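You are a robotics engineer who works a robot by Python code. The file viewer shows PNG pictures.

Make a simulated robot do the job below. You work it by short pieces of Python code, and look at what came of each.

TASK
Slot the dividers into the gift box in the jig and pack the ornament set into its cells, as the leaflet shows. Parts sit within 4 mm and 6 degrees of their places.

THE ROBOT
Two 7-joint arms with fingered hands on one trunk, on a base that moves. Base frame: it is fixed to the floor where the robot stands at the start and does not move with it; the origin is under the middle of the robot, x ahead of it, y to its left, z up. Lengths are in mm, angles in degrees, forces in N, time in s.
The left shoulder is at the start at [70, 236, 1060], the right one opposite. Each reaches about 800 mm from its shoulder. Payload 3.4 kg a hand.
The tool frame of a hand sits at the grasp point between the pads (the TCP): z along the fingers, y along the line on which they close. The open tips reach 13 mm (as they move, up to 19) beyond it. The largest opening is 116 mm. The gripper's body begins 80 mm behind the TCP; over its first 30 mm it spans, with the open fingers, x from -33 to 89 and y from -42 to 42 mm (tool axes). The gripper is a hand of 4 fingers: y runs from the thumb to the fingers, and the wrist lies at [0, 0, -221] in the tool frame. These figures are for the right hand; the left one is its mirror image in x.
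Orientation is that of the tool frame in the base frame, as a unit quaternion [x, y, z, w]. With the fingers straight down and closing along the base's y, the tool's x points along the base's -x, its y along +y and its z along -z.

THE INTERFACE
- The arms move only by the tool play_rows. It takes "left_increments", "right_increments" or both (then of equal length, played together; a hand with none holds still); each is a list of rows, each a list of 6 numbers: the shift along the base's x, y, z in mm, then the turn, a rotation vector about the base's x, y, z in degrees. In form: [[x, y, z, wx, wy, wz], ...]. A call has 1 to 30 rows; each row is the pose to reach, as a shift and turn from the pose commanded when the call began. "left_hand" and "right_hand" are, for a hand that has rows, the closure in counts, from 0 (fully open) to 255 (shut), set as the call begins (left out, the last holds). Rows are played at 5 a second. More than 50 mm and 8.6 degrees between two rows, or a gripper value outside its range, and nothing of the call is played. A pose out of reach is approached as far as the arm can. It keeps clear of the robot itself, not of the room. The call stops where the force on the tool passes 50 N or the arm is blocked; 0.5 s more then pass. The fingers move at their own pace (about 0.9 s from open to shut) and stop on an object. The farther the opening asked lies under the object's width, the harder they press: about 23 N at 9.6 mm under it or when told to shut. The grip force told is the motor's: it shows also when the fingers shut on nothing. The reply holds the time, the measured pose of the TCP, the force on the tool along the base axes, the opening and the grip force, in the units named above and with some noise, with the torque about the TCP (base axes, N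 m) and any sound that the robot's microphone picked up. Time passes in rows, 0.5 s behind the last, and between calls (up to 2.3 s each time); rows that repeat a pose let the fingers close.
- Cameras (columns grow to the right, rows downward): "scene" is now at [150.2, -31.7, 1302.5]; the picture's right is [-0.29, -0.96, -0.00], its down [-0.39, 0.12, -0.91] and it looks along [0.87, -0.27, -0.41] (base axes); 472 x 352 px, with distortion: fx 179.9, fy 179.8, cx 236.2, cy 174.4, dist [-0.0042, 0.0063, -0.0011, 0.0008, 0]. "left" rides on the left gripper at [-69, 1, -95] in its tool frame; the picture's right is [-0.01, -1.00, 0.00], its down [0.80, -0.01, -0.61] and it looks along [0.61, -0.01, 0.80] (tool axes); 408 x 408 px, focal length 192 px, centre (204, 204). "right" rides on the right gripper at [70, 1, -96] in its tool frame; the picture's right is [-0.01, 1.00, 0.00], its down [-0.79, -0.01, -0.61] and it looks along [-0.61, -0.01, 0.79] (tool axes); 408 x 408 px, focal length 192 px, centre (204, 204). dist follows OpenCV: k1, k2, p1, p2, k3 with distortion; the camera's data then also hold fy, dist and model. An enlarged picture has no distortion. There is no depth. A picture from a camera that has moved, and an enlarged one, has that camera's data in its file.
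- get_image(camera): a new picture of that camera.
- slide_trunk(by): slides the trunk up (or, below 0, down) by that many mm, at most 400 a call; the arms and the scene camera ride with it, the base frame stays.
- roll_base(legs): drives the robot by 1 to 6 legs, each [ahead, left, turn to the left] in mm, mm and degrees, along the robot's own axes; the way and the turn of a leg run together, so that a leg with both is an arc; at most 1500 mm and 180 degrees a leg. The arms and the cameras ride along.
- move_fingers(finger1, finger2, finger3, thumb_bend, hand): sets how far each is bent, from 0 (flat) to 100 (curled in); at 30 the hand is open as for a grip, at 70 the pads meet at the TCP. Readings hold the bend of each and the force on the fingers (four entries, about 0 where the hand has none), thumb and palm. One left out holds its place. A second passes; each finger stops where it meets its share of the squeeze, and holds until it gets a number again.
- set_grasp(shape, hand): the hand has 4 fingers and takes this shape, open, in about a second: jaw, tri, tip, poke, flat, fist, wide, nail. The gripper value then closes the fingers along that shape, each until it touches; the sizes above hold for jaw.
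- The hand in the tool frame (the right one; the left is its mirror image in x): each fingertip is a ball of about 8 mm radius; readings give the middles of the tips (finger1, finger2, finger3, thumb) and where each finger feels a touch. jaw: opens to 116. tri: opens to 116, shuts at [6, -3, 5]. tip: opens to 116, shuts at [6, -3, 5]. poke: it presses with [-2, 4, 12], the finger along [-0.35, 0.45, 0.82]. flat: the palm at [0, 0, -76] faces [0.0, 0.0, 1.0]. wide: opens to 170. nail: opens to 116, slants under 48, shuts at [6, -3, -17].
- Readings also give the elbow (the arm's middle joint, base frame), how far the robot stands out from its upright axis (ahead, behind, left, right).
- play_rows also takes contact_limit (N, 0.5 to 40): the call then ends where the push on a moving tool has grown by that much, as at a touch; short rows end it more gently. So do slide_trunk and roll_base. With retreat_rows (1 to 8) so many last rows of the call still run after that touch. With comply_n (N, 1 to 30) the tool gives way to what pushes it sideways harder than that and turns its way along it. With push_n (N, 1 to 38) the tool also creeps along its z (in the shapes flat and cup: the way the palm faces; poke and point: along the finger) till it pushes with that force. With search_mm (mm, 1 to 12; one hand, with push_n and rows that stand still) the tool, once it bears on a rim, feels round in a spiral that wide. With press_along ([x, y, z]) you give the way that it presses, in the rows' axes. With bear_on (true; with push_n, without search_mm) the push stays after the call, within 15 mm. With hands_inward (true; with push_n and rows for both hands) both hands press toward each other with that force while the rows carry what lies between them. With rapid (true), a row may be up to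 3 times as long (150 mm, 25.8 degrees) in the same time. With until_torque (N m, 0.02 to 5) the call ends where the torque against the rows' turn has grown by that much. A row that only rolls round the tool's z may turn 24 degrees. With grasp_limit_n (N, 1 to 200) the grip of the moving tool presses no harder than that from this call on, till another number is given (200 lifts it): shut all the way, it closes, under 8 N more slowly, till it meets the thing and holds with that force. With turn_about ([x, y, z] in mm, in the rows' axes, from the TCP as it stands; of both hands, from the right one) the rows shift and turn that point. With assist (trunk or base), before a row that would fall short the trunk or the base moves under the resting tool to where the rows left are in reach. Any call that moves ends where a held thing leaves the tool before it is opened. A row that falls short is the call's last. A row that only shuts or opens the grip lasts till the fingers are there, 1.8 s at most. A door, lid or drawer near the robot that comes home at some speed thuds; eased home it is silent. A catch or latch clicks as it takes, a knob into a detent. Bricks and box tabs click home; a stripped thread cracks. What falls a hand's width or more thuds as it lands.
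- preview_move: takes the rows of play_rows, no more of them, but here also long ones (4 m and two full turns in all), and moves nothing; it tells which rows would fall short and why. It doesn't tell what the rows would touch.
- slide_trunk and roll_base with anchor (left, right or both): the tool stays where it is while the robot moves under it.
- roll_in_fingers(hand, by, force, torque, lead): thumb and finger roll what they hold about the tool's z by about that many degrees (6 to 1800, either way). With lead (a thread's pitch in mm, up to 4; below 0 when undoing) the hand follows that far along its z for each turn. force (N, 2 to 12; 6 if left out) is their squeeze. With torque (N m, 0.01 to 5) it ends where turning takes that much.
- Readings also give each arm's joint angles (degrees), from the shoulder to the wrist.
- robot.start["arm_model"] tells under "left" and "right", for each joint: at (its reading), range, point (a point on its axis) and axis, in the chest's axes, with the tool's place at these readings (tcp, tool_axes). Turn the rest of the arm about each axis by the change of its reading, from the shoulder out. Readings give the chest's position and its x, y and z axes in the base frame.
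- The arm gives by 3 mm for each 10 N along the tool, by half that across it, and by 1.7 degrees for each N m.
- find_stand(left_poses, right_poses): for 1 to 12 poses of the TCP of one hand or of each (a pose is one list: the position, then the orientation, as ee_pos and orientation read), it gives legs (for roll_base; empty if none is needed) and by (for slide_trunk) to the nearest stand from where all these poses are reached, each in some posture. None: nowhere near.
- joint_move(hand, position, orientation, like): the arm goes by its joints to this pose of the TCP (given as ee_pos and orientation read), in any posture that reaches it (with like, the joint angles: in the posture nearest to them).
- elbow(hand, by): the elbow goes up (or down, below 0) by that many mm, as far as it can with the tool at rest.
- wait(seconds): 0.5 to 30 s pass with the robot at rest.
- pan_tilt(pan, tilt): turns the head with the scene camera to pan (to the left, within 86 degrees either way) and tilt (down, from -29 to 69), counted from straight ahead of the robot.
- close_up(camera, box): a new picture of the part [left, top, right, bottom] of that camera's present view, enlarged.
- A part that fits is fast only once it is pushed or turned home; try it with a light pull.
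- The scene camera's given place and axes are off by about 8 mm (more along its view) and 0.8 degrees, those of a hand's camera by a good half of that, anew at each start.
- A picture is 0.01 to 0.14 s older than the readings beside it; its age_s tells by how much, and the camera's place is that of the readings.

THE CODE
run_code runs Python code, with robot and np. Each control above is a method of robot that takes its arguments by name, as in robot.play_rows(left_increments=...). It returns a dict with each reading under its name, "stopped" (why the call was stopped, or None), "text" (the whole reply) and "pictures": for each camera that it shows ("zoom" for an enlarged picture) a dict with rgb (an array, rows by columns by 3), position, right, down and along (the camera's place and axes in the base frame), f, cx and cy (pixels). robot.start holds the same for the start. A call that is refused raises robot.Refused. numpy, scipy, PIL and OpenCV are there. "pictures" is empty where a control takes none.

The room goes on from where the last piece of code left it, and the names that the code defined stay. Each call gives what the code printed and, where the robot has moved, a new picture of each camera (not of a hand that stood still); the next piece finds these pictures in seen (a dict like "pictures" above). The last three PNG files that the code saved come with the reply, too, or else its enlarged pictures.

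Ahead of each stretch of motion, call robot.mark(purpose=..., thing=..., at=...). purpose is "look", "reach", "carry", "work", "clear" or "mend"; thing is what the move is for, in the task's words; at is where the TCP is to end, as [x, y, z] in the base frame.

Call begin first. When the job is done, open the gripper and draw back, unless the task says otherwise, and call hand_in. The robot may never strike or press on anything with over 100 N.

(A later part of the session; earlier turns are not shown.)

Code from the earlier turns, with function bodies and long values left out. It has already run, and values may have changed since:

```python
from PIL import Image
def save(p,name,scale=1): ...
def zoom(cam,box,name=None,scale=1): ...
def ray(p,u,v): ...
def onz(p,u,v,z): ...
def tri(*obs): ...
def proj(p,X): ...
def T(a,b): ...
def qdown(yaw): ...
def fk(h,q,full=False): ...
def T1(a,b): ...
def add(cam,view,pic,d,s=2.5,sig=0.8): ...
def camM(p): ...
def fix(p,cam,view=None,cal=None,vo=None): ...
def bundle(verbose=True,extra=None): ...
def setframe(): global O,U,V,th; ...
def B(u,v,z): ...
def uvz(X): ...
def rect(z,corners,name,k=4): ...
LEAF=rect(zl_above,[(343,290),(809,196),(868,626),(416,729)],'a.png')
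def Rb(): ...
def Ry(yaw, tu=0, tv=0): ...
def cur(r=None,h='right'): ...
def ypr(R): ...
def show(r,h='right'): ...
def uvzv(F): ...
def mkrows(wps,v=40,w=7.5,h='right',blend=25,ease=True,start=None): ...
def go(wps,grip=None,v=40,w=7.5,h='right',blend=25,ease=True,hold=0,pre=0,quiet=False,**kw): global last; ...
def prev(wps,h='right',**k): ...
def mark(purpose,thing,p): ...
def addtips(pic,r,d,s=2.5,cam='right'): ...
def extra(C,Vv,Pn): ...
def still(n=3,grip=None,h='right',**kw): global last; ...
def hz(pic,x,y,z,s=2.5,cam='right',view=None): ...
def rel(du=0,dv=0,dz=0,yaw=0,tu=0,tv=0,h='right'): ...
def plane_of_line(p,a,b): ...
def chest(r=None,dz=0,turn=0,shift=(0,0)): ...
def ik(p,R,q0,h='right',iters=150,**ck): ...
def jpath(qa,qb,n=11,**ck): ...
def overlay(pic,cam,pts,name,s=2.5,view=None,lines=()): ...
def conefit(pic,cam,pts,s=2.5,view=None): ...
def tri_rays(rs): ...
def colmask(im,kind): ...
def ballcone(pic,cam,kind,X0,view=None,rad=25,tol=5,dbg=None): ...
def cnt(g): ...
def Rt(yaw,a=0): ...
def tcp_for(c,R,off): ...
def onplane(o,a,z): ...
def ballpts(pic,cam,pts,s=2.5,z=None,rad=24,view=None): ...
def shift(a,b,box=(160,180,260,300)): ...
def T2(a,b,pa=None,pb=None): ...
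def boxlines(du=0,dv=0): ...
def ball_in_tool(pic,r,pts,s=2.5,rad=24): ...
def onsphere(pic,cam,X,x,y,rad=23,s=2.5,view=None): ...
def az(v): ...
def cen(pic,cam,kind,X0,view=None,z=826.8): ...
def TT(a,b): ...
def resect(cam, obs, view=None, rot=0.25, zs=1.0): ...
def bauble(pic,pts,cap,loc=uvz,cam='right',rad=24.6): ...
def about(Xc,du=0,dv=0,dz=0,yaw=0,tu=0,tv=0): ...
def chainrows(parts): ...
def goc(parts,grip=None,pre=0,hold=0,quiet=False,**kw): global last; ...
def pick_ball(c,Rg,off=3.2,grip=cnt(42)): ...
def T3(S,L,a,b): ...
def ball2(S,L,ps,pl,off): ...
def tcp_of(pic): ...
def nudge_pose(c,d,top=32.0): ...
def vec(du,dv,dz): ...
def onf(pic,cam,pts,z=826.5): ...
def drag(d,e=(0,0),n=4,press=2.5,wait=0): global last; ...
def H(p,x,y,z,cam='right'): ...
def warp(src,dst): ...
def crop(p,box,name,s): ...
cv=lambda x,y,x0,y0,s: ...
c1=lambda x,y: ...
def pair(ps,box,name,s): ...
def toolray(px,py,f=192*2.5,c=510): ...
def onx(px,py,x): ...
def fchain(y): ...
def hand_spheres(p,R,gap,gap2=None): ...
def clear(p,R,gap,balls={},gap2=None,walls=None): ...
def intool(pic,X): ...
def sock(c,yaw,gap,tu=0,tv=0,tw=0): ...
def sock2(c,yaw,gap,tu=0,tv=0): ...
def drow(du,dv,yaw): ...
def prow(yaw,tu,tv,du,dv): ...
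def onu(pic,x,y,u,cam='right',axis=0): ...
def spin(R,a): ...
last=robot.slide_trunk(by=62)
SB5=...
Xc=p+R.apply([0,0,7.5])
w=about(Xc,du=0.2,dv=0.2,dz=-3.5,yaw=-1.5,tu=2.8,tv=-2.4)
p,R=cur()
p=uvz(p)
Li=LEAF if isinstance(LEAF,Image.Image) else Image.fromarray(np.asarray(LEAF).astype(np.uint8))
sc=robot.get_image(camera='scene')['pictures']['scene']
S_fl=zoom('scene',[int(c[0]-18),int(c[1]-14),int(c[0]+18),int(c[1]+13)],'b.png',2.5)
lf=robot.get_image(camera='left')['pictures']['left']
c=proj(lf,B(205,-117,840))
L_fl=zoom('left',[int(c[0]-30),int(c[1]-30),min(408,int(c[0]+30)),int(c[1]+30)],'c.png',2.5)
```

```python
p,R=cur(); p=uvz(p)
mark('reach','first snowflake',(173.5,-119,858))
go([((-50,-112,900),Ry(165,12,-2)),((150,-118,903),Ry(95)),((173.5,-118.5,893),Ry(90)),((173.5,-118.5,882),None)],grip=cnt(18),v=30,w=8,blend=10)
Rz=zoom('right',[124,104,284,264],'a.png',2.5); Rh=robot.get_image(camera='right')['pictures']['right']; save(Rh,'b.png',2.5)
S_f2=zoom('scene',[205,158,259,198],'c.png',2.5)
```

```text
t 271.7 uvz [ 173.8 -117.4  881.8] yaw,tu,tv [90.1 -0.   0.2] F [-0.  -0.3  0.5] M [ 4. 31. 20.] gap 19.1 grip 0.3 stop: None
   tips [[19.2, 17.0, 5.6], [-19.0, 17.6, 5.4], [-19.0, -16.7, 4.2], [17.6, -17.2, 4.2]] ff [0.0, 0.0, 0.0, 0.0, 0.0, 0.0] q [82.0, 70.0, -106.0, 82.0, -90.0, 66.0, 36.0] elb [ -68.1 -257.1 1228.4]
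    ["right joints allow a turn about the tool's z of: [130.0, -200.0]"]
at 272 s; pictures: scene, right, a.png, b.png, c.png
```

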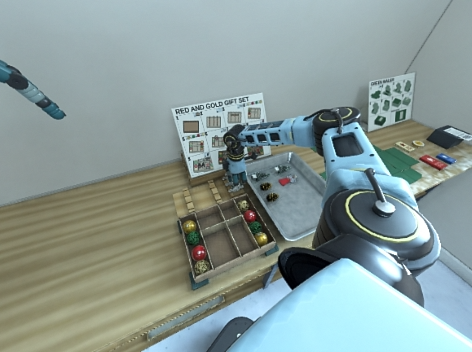

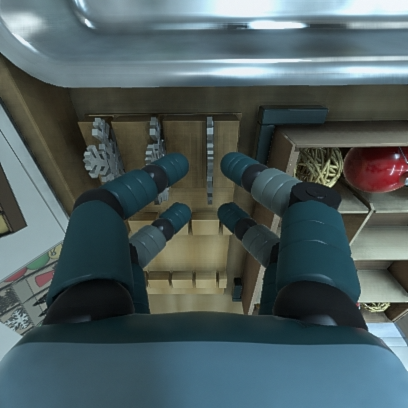

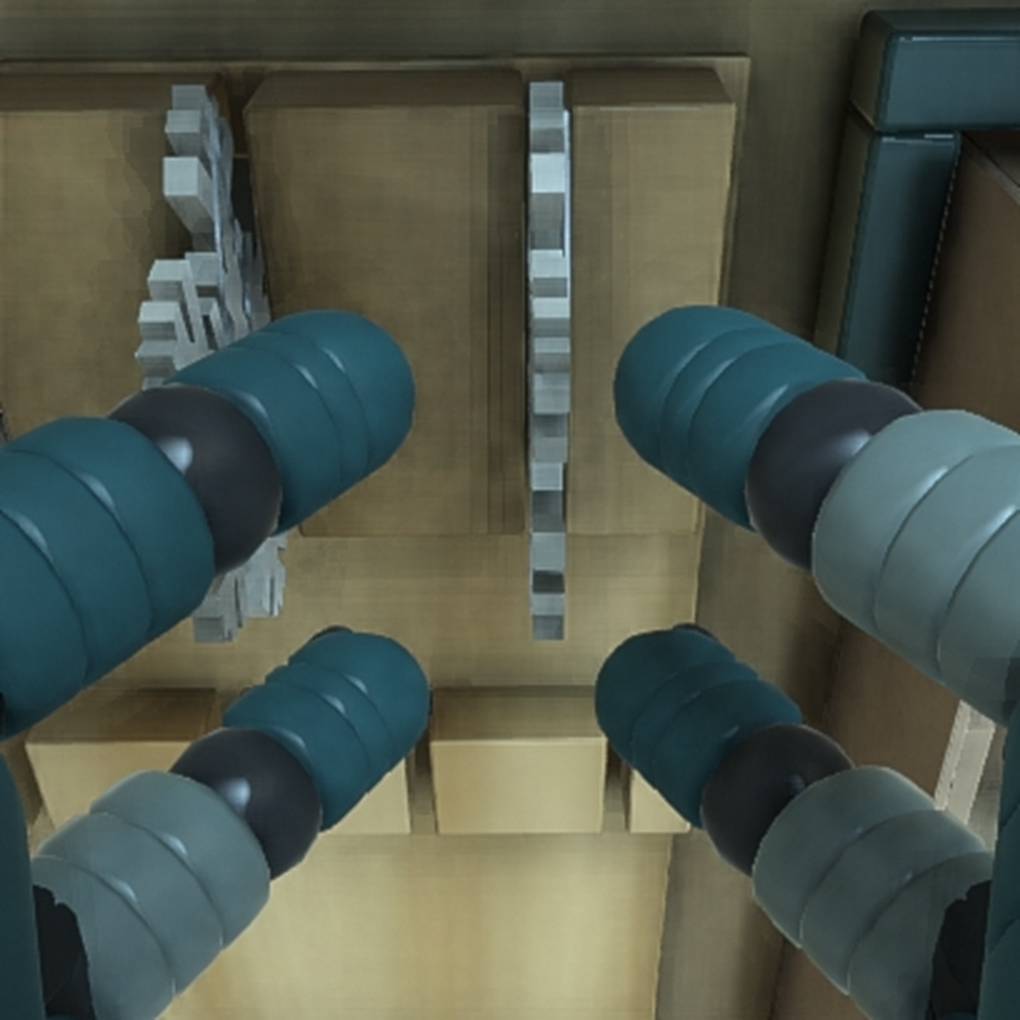

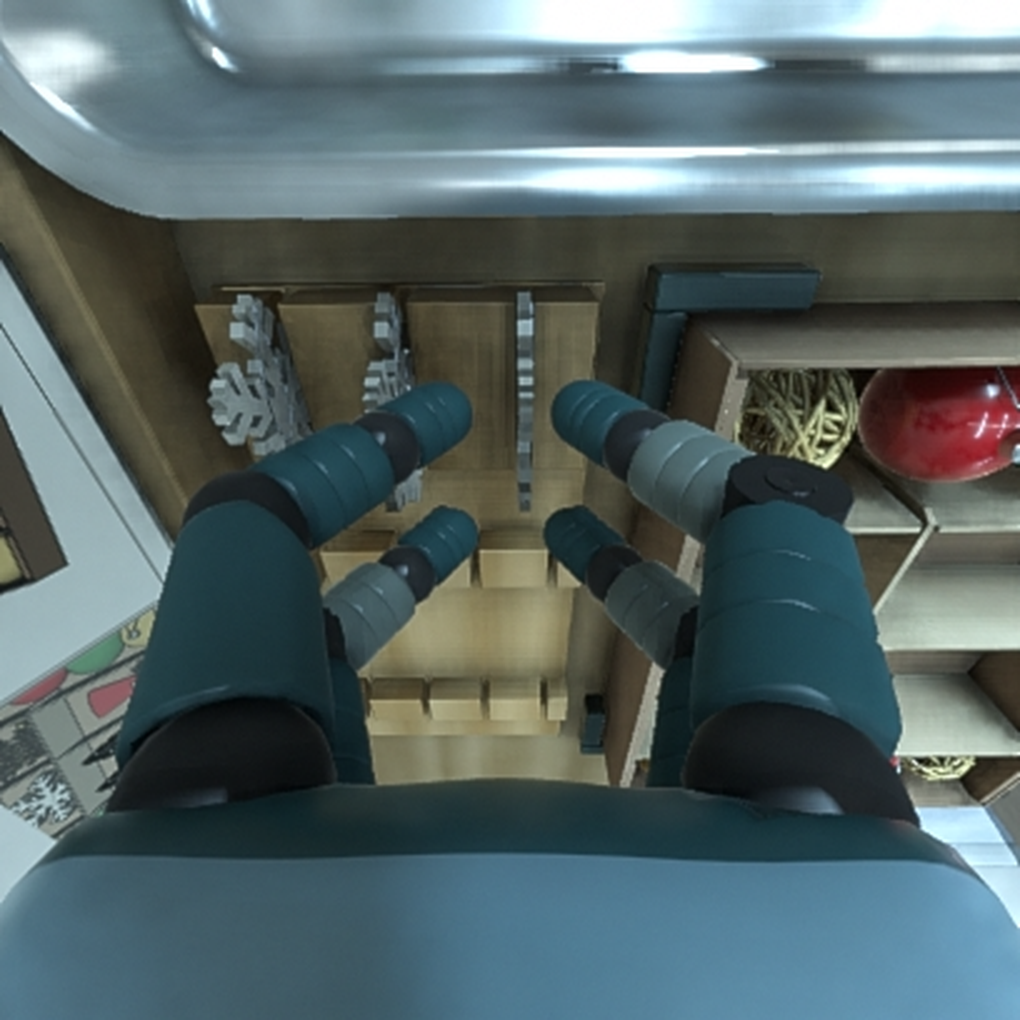

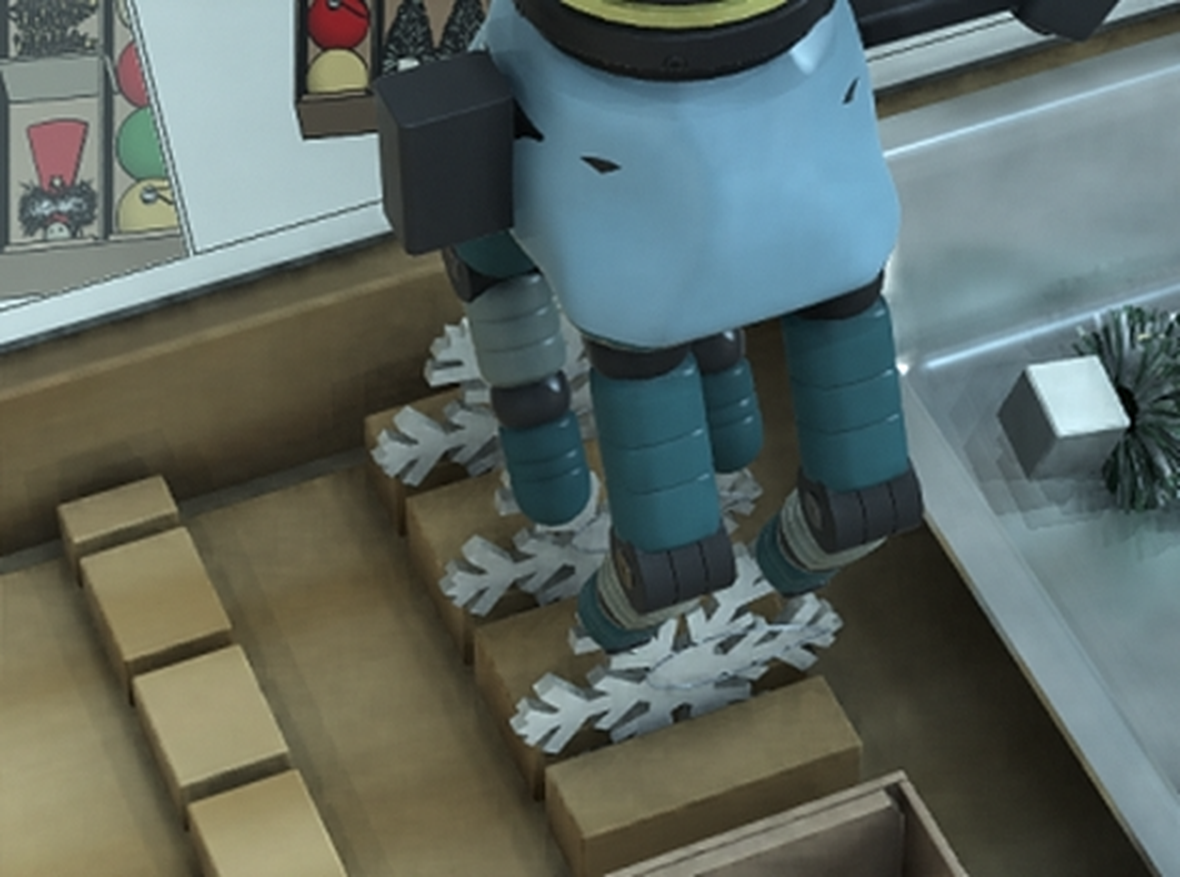

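```python
Rz=zoom('right',[124,104,284,264],'a.png',2.5)
r=robot.get_image(camera='right'); Rh=r['pictures']['right']; save(Rh,'b.png',2.5)
Image.fromarray(LEAF.astype(np.uint8)).save('c.png'); print(LEAF.shape)
show(last)
```

```text
(986, 1212, 3)
t 271.7 uvz [ 173.8 -117.4  881.8] yaw,tu,tv [90.1 -0.   0.2] F [-0.  -0.3  0.5] M [ 4. 31. 20.] gap 19.1 grip 0.3 stop: None
   tips [[19.2, 17.0, 5.6], [-19.0, 17.6, 5.4], [-19.0, -16.7, 4.2], [17.6, -17.2, 4.2]] ff [0.0, 0.0, 0.0, 0.0, 0.0, 0.0] q [82.0, 70.0, -106.0, 82.0, -90.0, 66.0, 36.0] elb [ -68.1 -257.1 1228.4]
    ["right joints allow a turn about the tool's z of: [130.0, -200.0]"]
at 272 s; pictures: a.png, b.png, c.png
```

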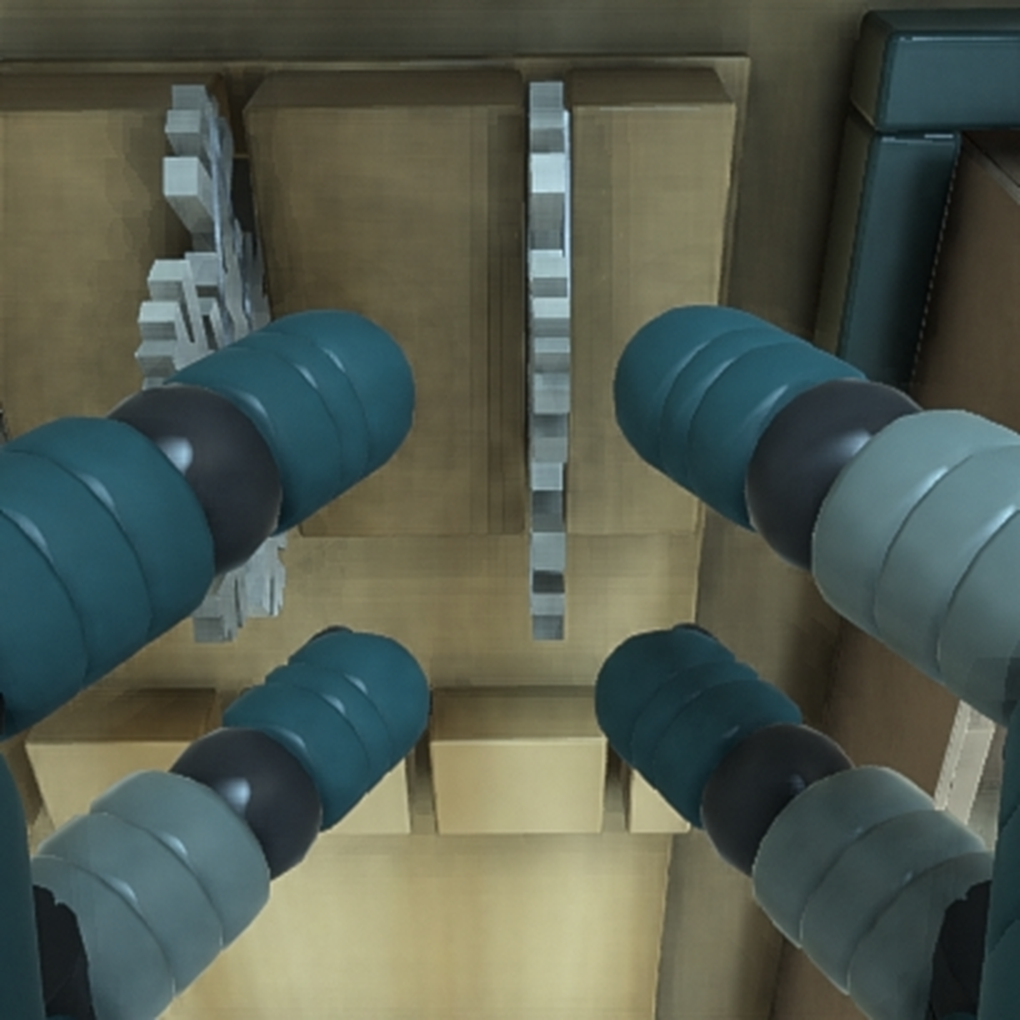

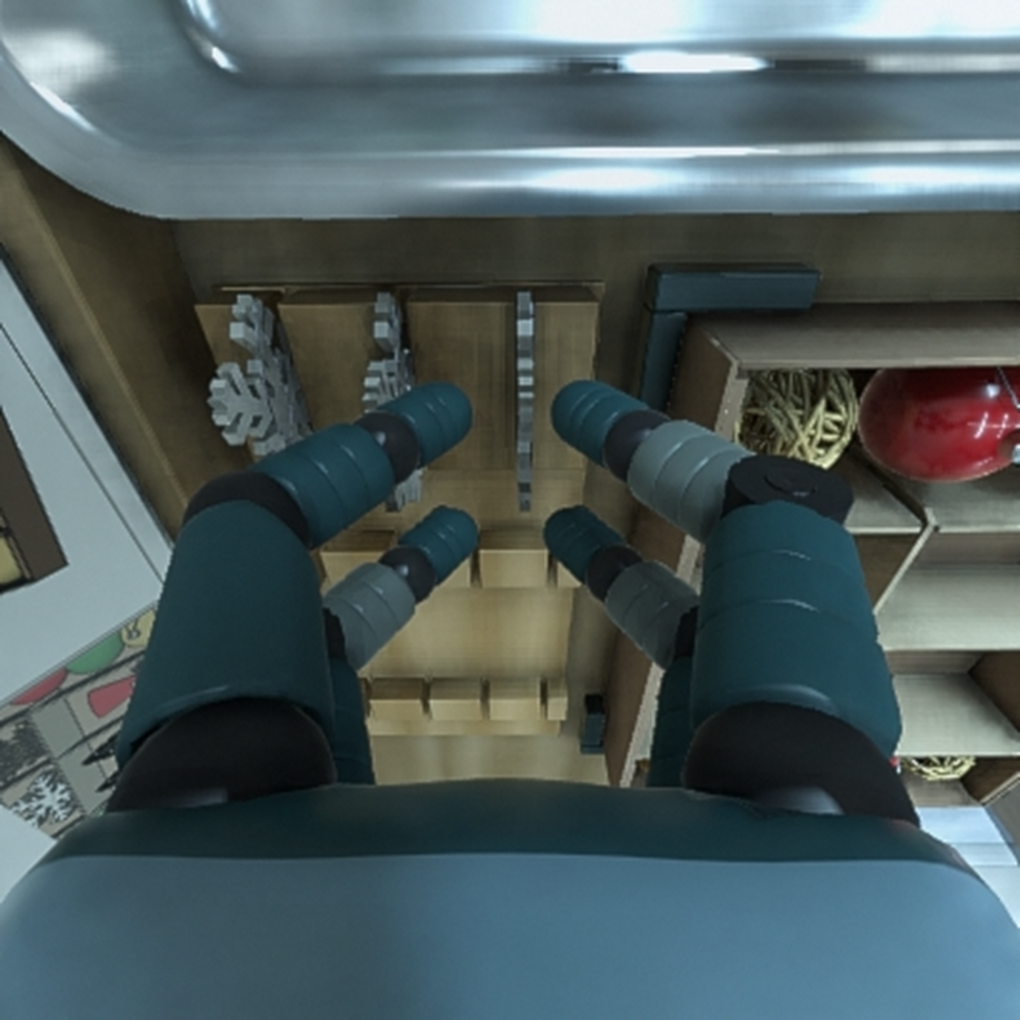

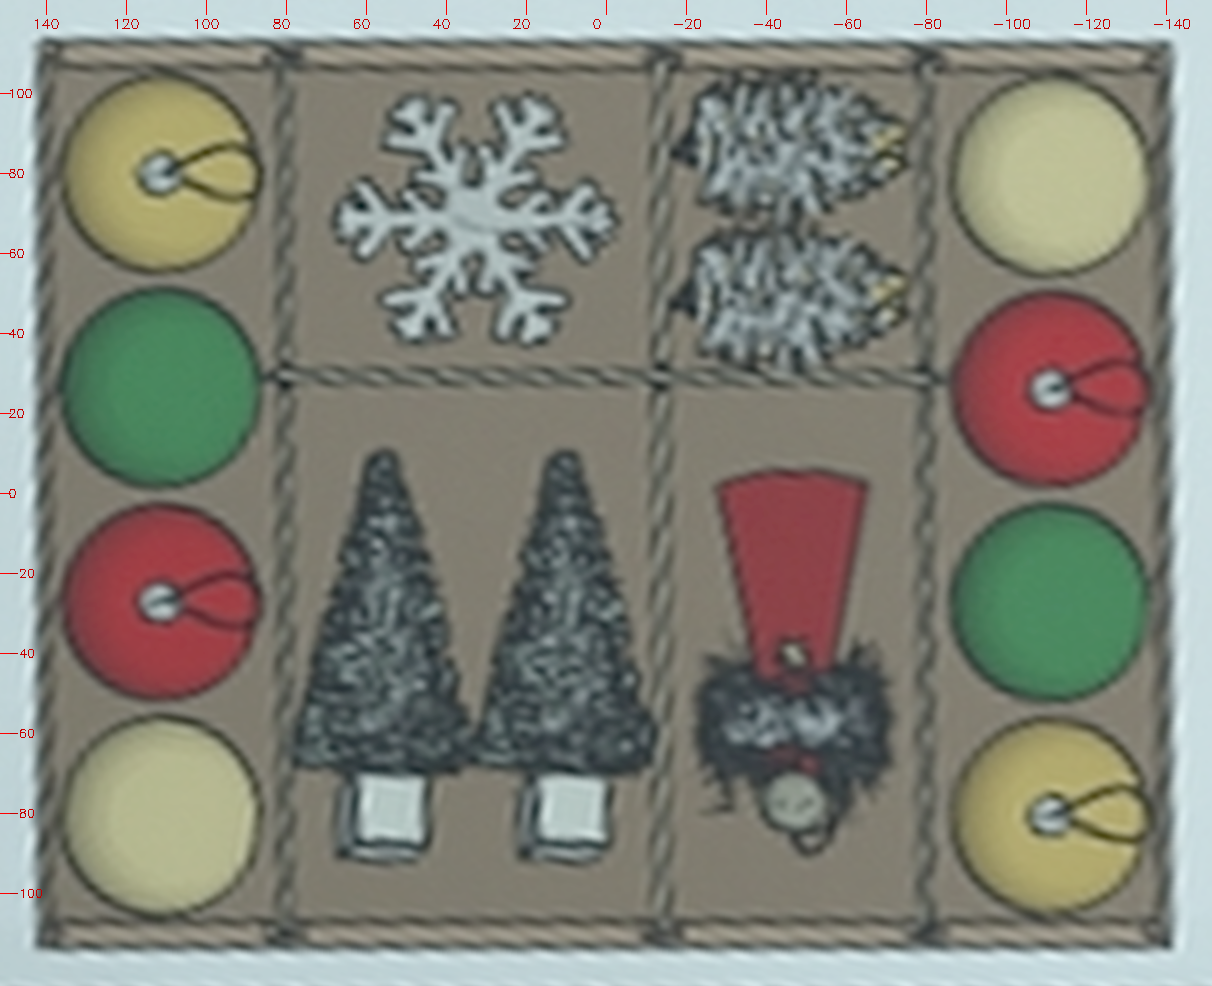

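```python
for nm,(x,y,z) in dict(near_top=(546,98,832.3),near_bot=(546,83,828.3),far=(548,638,832.3),top1=(550,345,862),top2=(548,520,862)).items():
    X=hz(Rz,x,y,z,cam='right'); print(nm,np.round(X,1),intool(Rz,B(*X)))
z=zoom('right',[180,110,248,178],'a.png',2.5)
z2=zoom('right',[180,150,248,218],'b.png',2.5)
```

```text
near_top [ 171.  -152.1  832.3] [35.5  3.8 50.4]
near_bot [ 170.9 -152.8  828.3] [36.2  3.9 54.4]
far [170.  -74.9 832.3] [-41.7   4.6  50.5]
top1 [ 171.1 -135.4  862. ] [18.7  3.8 20.8]
top2 [ 171.  -114.3  862. ] [-2.3  3.7 20.8]
None (p, box, name, s)
at 272 s; pictures: a.png, b.png
```

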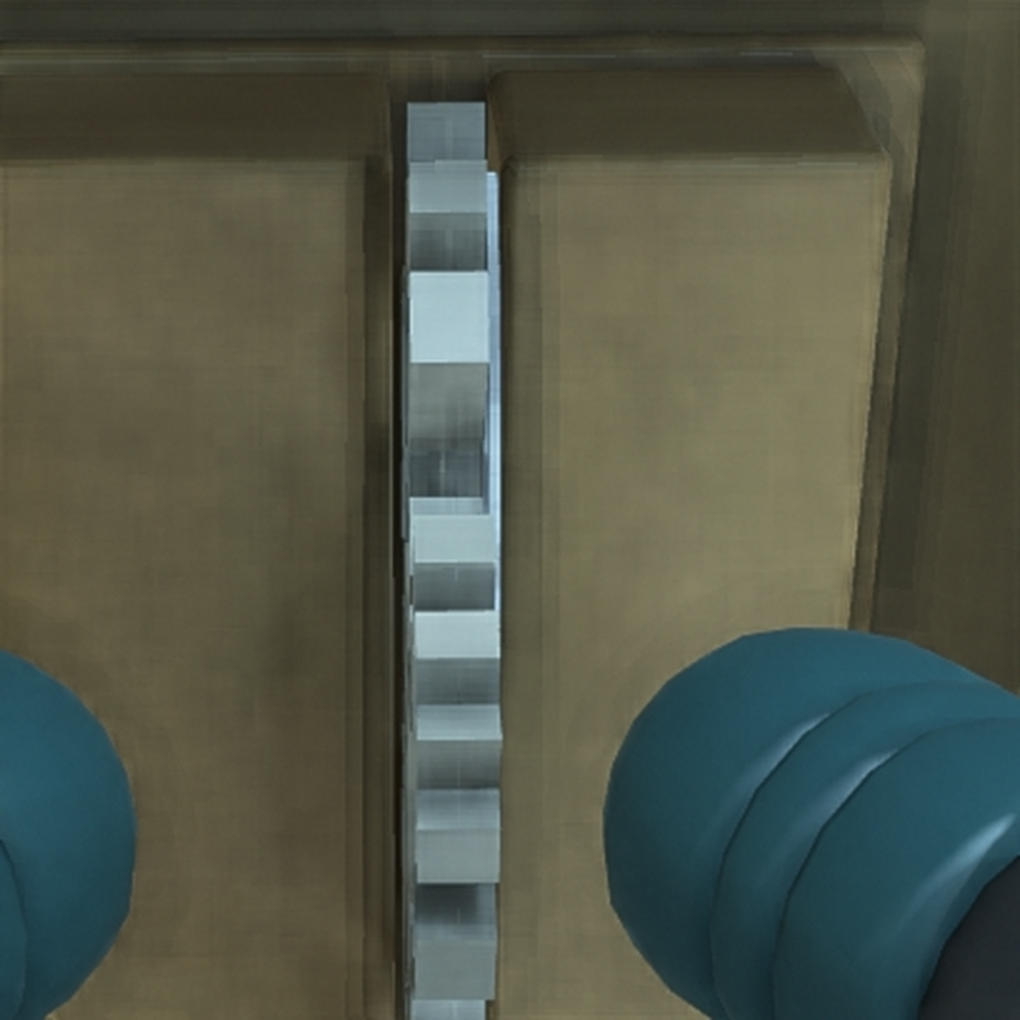

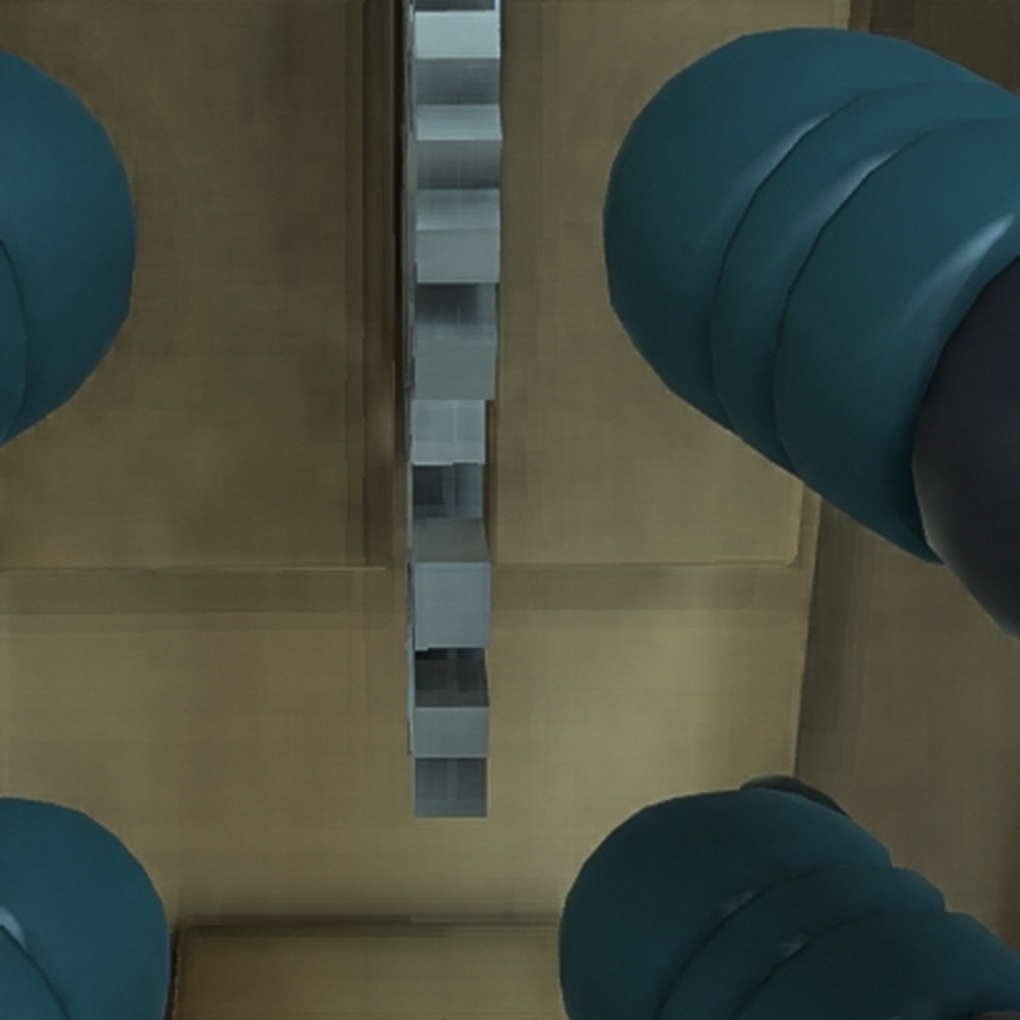

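```python
mark('reach','first snowflake',(170.3,-117.5,860.5))
go([((170.3,-117.5,874),Ry(90)),((170.3,-117.5,860.5),Ry(90))],v=8,blend=4,contact_limit=2)
still(4,grip=255,grasp_limit_n=4)
Rz=zoom('right',[104,104,304,304],'a.png',2.5)
Sz=zoom('scene',[200,175,280,235],'b.png',2.5)
```

```text
t 273.4 uvz [ 170.8 -117.6  859.5] yaw,tu,tv [90.1  0.  -0. ] F [ 0.1 -0.7  0. ] M [-20.  -4.  40.] gap 19.1 grip 0.1 stop: None
   tips [[19.2, 17.0, 5.6], [-19.0, 17.6, 5.4], [-19.0, -16.7, 4.2], [17.6, -17.2, 4.2]] ff [0.0, 0.1, 0.0, 0.0, 0.0, 0.1] q [79.0, 69.0, -107.0, 81.0, -90.0, 63.0, 36.0] elb [ -68.2 -255.7 1219.9]
    ["right joints allow a turn about the tool's z of: [130.0, -210.0]"]
t 274.9 uvz [ 170.5 -117.8  859.4] yaw,tu,tv [90.1  0.  -0. ] F [-1.   0.4 -0.1] M [-27.  36. -10.] gap 0.6 grip 4.1 stop: None
   tips [[18.9, 7.9, 5.1], [-19.6, 7.3, 4.0], [-18.9, -9.0, 3.4], [17.7, -8.5, 4.9]] ff [4.1, 3.6, 3.3, 0.1, 4.2, 0.0] q [79.0, 69.0, -107.0, 81.0, -90.0, 63.0, 36.0] elb [ -68.1 -256.9 1221.4]
    ["right joints allow a turn about the tool's z of: [130.0, -210.0]", 'right_mean force: [0.15, -0.03, -0.23]', 'right_touch: [[18.5, 2.1, 5.5], [-17.8, 1.9, 4.6], [-18.8, -2.6, 3.7], [17.9, -1.8, 5.6]]']
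at 275 s; pictures: scene, right, a.png, b.png
```

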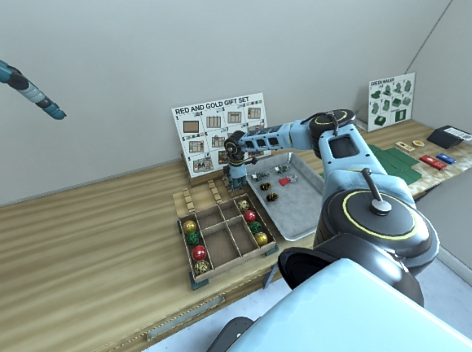

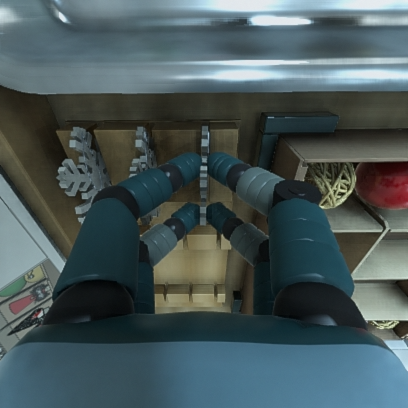

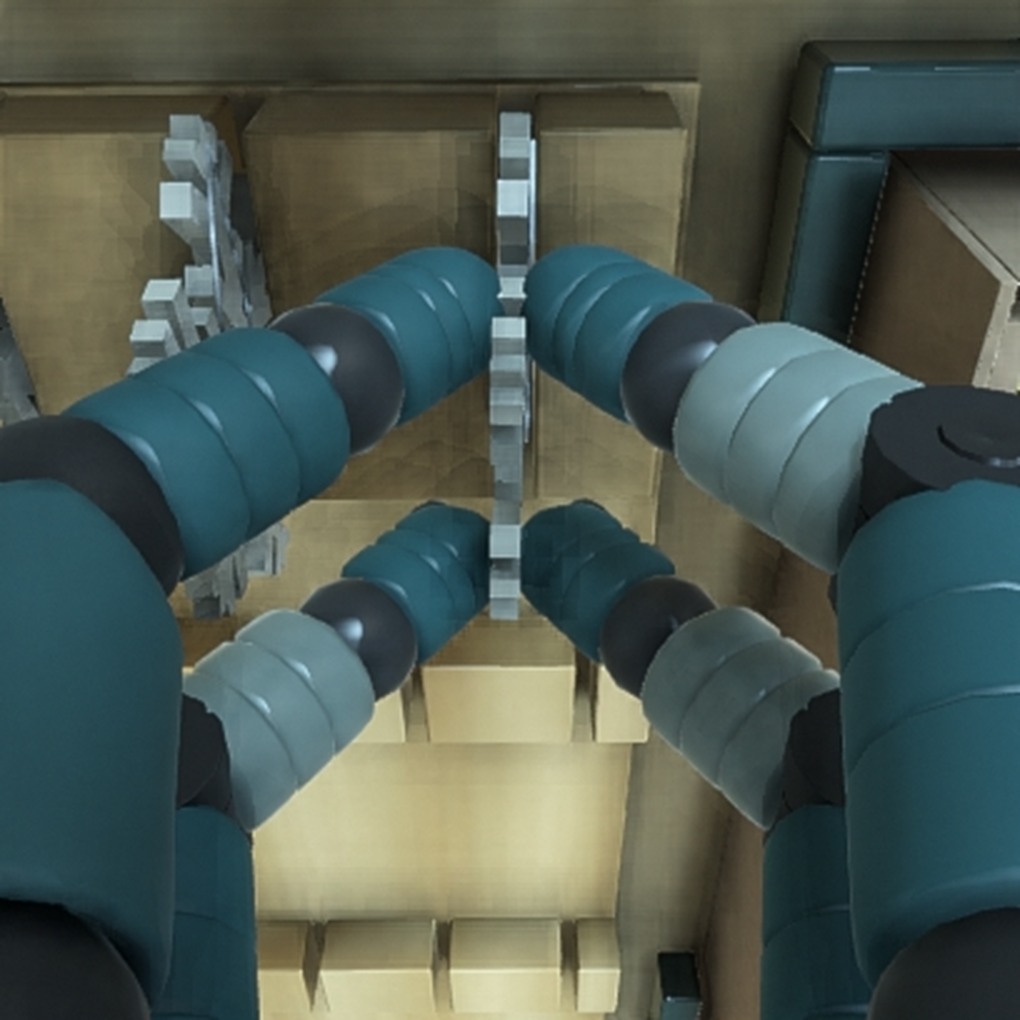

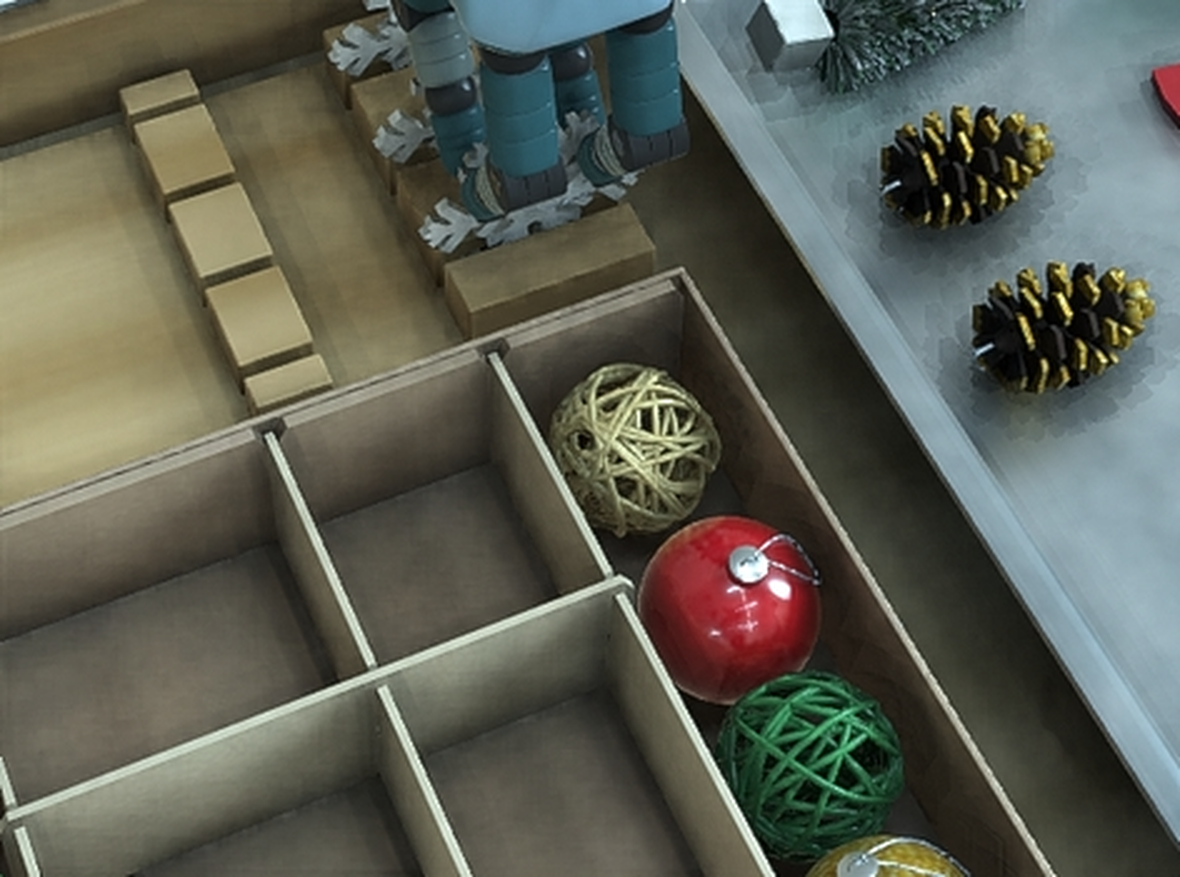

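```python
Rz_g1=Rz
for lam in (20,24,27,30,33):
  for Lz in (57.5,60.8):
    R=Ry(90,0,lam)
    p=tcp_for((35.5,33,803.5),R,np.array([0,-1.9,Lz]))
    print(lam,Lz,np.round(p,1),clear(p,R,0),clear(p,R,8))
R=Ry(90,0,27); p=tcp_for((35.5,33,803.5),R,np.array([0,-1.9,59]))
print(uvzv(R.apply([0,1,0])),uvzv(R.apply([0,0,1])))
print(ik(p,R,last['right_joint angles']))
for nm,(x,y,z) in dict(near_bot=(515,113,828.3),far=(504,616,860)).items():
    X=hz(Rz,x,y,z,cam='right'); print(nm,np.round(X,1),intool(Rz,B(*X)))
for nm,(x,y,z) in dict(near_bot=(515,113,831.3),far=(504,616,863)).items():
    X=hz(Rz,x,y,z,cam='right'); print(nm,np.round(X,1),intool(Rz,B(*X)))
```

```text
20 57.5 [ 53.4  33.  858.2] {'cross': 5.7} {'cross': 2.9}
20 60.8 [ 54.5  33.  861.3] {} {'cross': 5.3}
24 57.5 [ 57.2  33.  856.8] {} {'backliner': 6.0}
24 60.8 [ 58.5  33.  859.8] {} {}
27 57.5 [ 59.9  33.  855.6] {'backliner': 3.3, 'backwall': 4.2} {'backliner': 1.4, 'backwall': 2.3}
27 60.8 [ 61.4  33.  858.5] {'backliner': 5.3} {'backliner': 3.3, 'backwall': 4.2}
30 57.5 [ 62.6  33.  854.2] {'backliner': -1.2, 'backwall': -0.6} {'backliner': -3.2, 'backwall': -2.4}
30 60.8 [ 64.3  33.  857.1] {'backliner': 0.8, 'backwall': 1.4} {'backliner': -1.3, 'backwall': -0.5}
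33 57.5 [ 65.2  33.  852.8] {'backliner': -5.3, 'backwall': -5.1} {'backliner': -7.6, 'backwall': -7.2}
33 60.8 [ 67.   33.  855.5] {'backliner': -3.6, 'backwall': -3.3} {'backliner': -5.8, 'backwall': -5.3}
[-0.9  0.   0.5] [-0.5 -0.  -0.9]
(array([  74.4,   48.1, -102.7,   75.1,  -72.7,   81.3,   47.1]), np.float64(3.5126584870957583e-13), np.float64(33.737414188817326), array([ -22.4, -168.9, 1190.1]))
near_bot [ 171.2 -153.1  828.3] [35.7  0.5 32.4]
far [173.1 -95.4 860. ] [-22.1  -1.5   0.8]
near_bot [ 171.2 -153.9  831.3] [36.5  0.5 29.4]
far [173.1 -98.2 863. ] [-19.2  -1.5  -2.2]
at 275 s; pictures: none, as the robot has not moved
```

```python
R=Ry(90,0,25); ax=-np.array([-np.sin(np.radians(25)),0,-np.cos(np.radians(25))])
pF=np.array(tcp_for((35.8,31.6,803.5),R,np.array([0,-1.9,57.5]))); print(pF)
p0=uvz(cur()[0])
mark('carry','first snowflake',pF)
wps=[((p0[0],p0[1],890),Ry(90)),((p0[0]-4,p0[1]+8,930),Ry(90,0,2)),(tuple(pF+ax*78+[0,-6,2]),R),(tuple(pF+ax*50),R),(tuple(pF+ax*14),R)]
rows=mkrows(wps,v=22,blend=14); print(len(rows))
go(wps,v=22,blend=14,hold=1)
Rz=zoom('right',[104,84,304,284],'a.png',2.5)
Sz=zoom('scene',[170,185,250,245],'b.png',2.5)
Lz=zoom('left',[235,85,345,195],'c.png',2.5)
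```

```text
[ 58.4  31.6 856.4]
15
t 278.7 uvz [ 64.6  30.4 868.8] yaw,tu,tv [89.7 -0.2 24.9] F [-0.2  0.5  0.5] M [-17.  37.  20.] gap 0.0 grip 4.1 stop: None
   tips [[18.9, 7.9, 5.1], [-18.5, 7.1, 4.6], [-18.9, -9.0, 3.4], [17.7, -8.5, 4.9]] ff [4.0, 3.8, 3.6, 0.0, 4.2, 0.0] q [78.0, 50.0, -104.0, 80.0, -74.0, 81.0, 50.0] elb [ -24.6 -179.2 1202.3]
    ["right joints allow a turn about the tool's z of: [120.0, -220.0]", 'right_touch: [[18.8, 0.9, 4.8], [-18.3, 1.1, 5.0], [-19.1, -2.9, 3.7], [18.6, -1.2, 5.0]]']
at 279 s; pictures: scene, right, a.png, b.png, c.png
```

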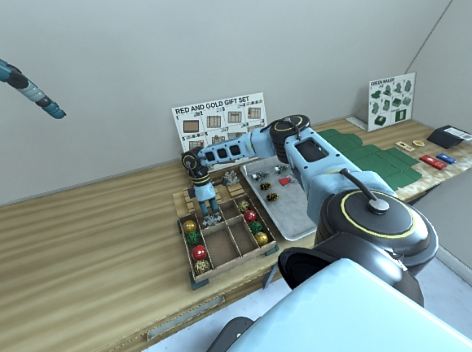

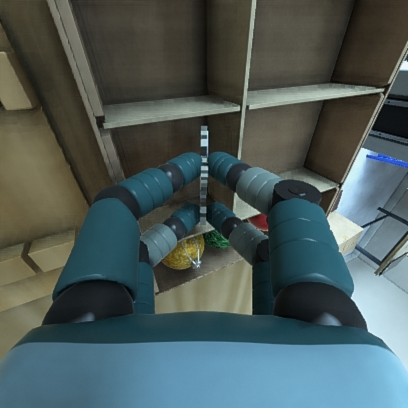

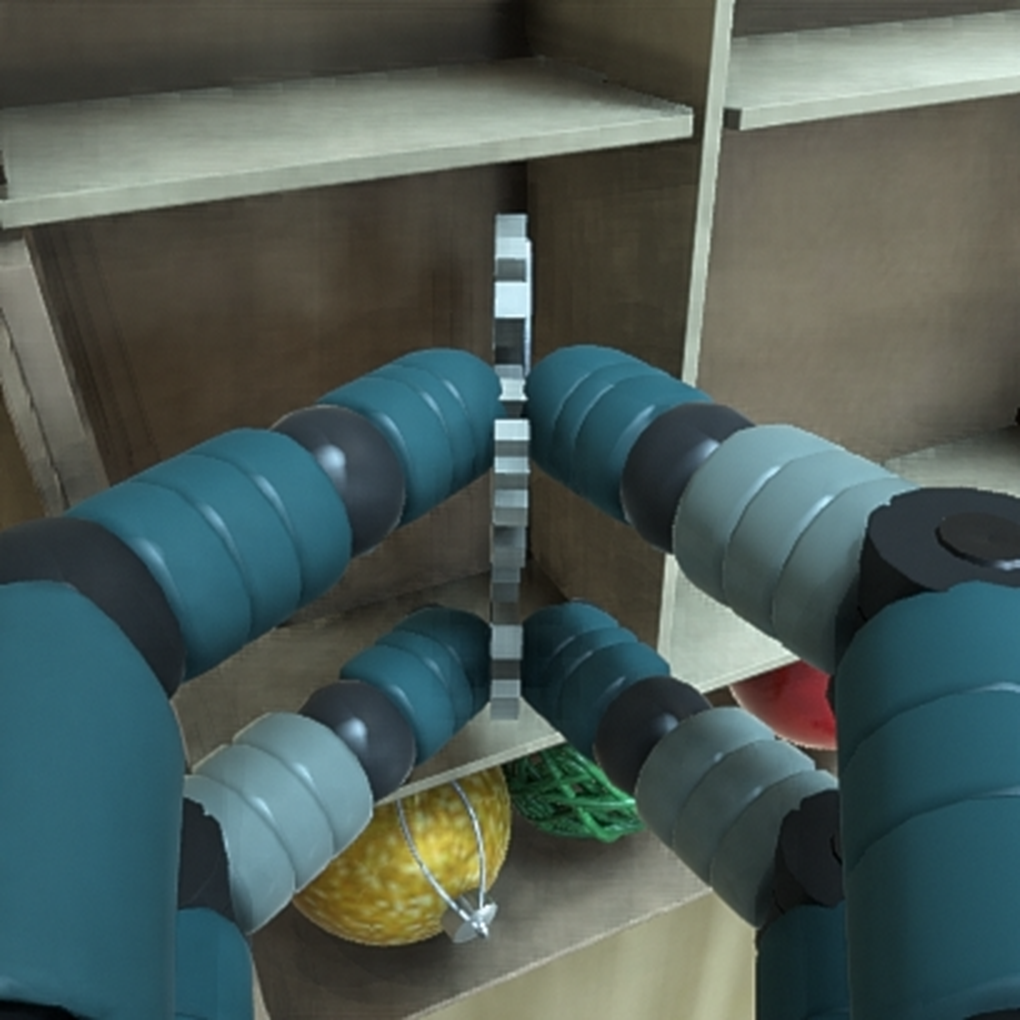

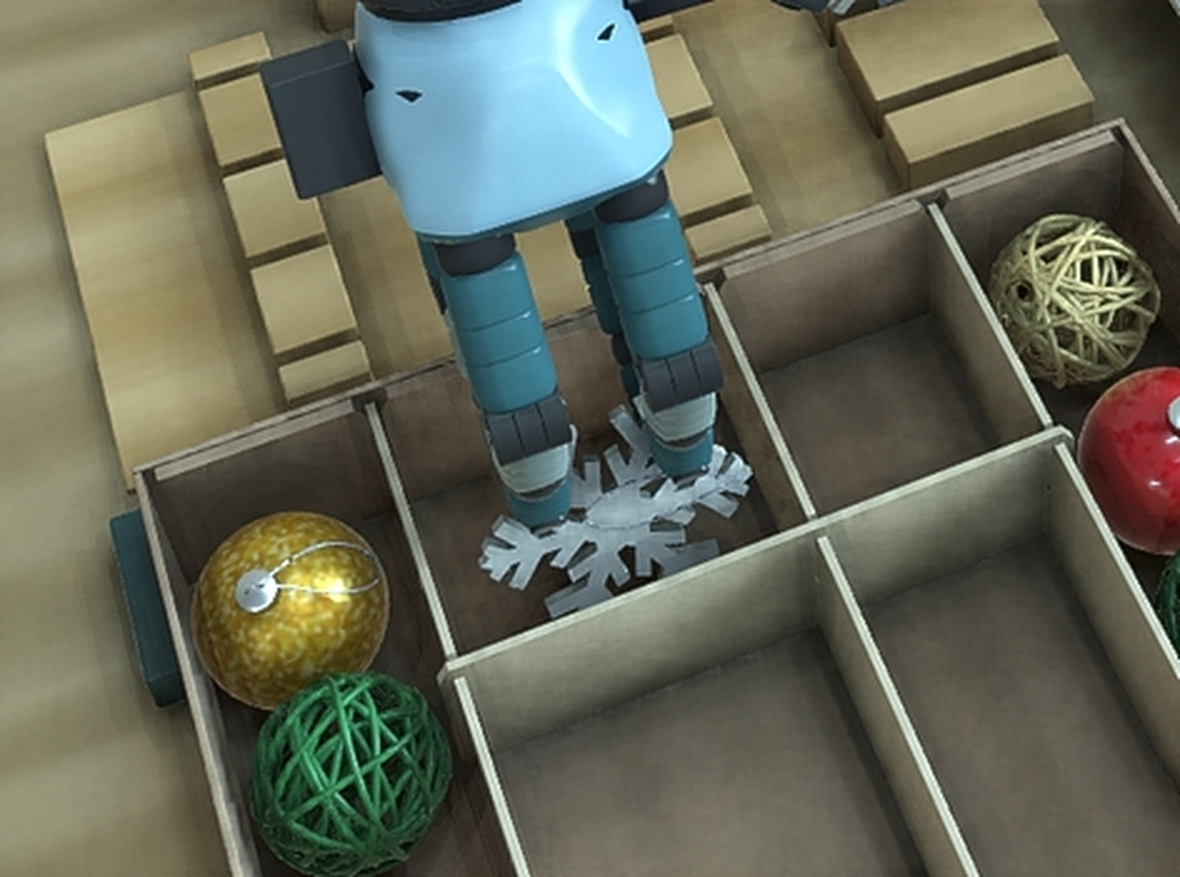

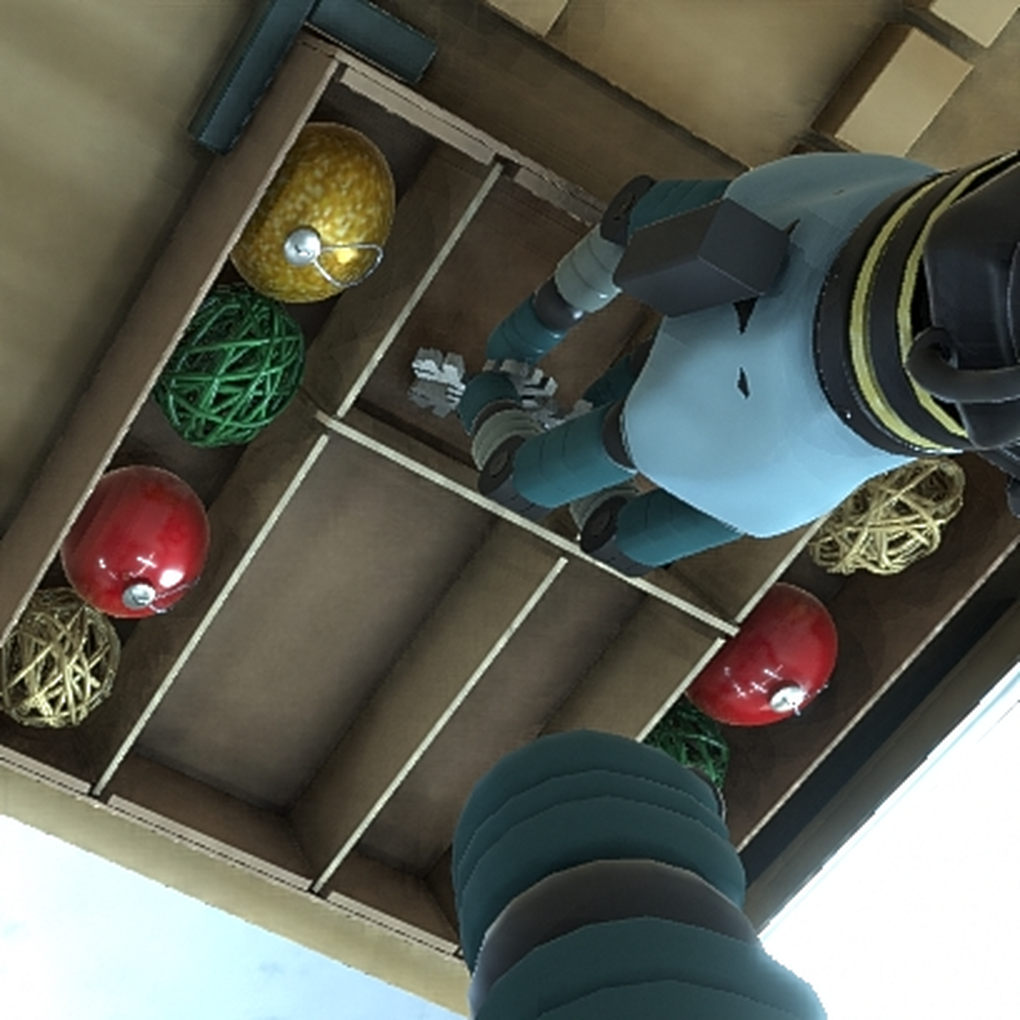

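```python
for nm,(x,y,z) in dict(base1=(527,165,803.3),base2=(533,555,803.3),base0=(528,60,803.3),crossTopIn1=(713,0,853.8),crossTopIn2=(684,370,853.8),crossTopIn3=(660,640,853.8),d2a=(30,203,853.8),d2b=(690,115,853.8),d2a2=(30,226,853.8),d2b2=(690,137,853.8),d1a=(380,797,853.8),d1b=(555,738,853.8),d1base=(400,597,803.3),liner=(27,232,854.2),liner2=(105,480,854.2)).items():
    print(nm,H(Rz,x,y,z))
pt,Rt_=tcp_of(Rz); print(uvz(pt),ypr(Rt_))
def ontool(pic,x,y,val,axis=2):
    o,d=ray(fix(pic,'right'),x/2.5,y/2.5); pt,Rt_=tcp_of(pic); oo=Rt_.inv().apply(o-pt); dd=Rt_.inv().apply(d); X=oo+dd*(val-oo[axis])/dd[axis]
    return np.round(X,1),np.round(uvz(pt+Rt_.apply(X)),1)
print(ontool(Rz,511,214,28),ontool(Rz,506,717,-3.7),ontool(Rz,511,430,-3.7))
print(np.round(uvz(pt+Rt_.apply([0,0,26])),1))
print('scene',H(Sz,483,562,845,'scene'),H(Sz,751,472,845,'scene'),H(Sz,618,515,845,'scene'))
print('scene walls',H(Sz,412,530,853.8,'scene'),H(Sz,760,403,853.8,'scene'),H(Sz,640,589,853.8,'scene'))
```

```text
base1 [ 31.3  -0.2 803.3]
base2 [ 30.1  77.2 803.3]
base0 [ 31.1 -15.4 803.3]
crossTopIn1 [ 32.6 -27.3 853.8]
crossTopIn2 [ 31.6  15.9 853.8]
crossTopIn3 [ 31.   63.5 853.8]
d2a [106.5 -14.9 853.8]
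d2b [ 34.3 -16.  853.8]
d2a2 [107.1 -12.9 853.8]
d2b2 [ 34.  -13.6 853.8]
d1a [ 81.3  77.9 853.8]
d1b [ 50.3  78.  853.8]
d1base [ 60.1  78.7 803.3]
liner [107.5 -12.5 854.2]
liner2 [107.1  14.2 854.2]
[ 65.1  31.8 870.5] [89.9 -0.1 24.8]
(array([37., -0., 28.]), array([ 53.4,  -5.2, 845.2])) (array([-17.7,  -1.2,  -3.7]), array([ 67.8,  49.5, 873.4])) (array([23.7, -0.1, -3.7]), array([ 66.7,   8.1, 873.9]))
[ 54.2  31.8 846.9]
scene [ 56.5  66.9 845. ] [ 54.   -4.5 845. ] [ 55.7  31.3 845. ]
scene walls [ 67.   81.2 853.8] [ 67.3 -12.4 853.8] [ 28.8  33.4 853.8]
at 279 s; pictures: none, as the robot has not moved
```

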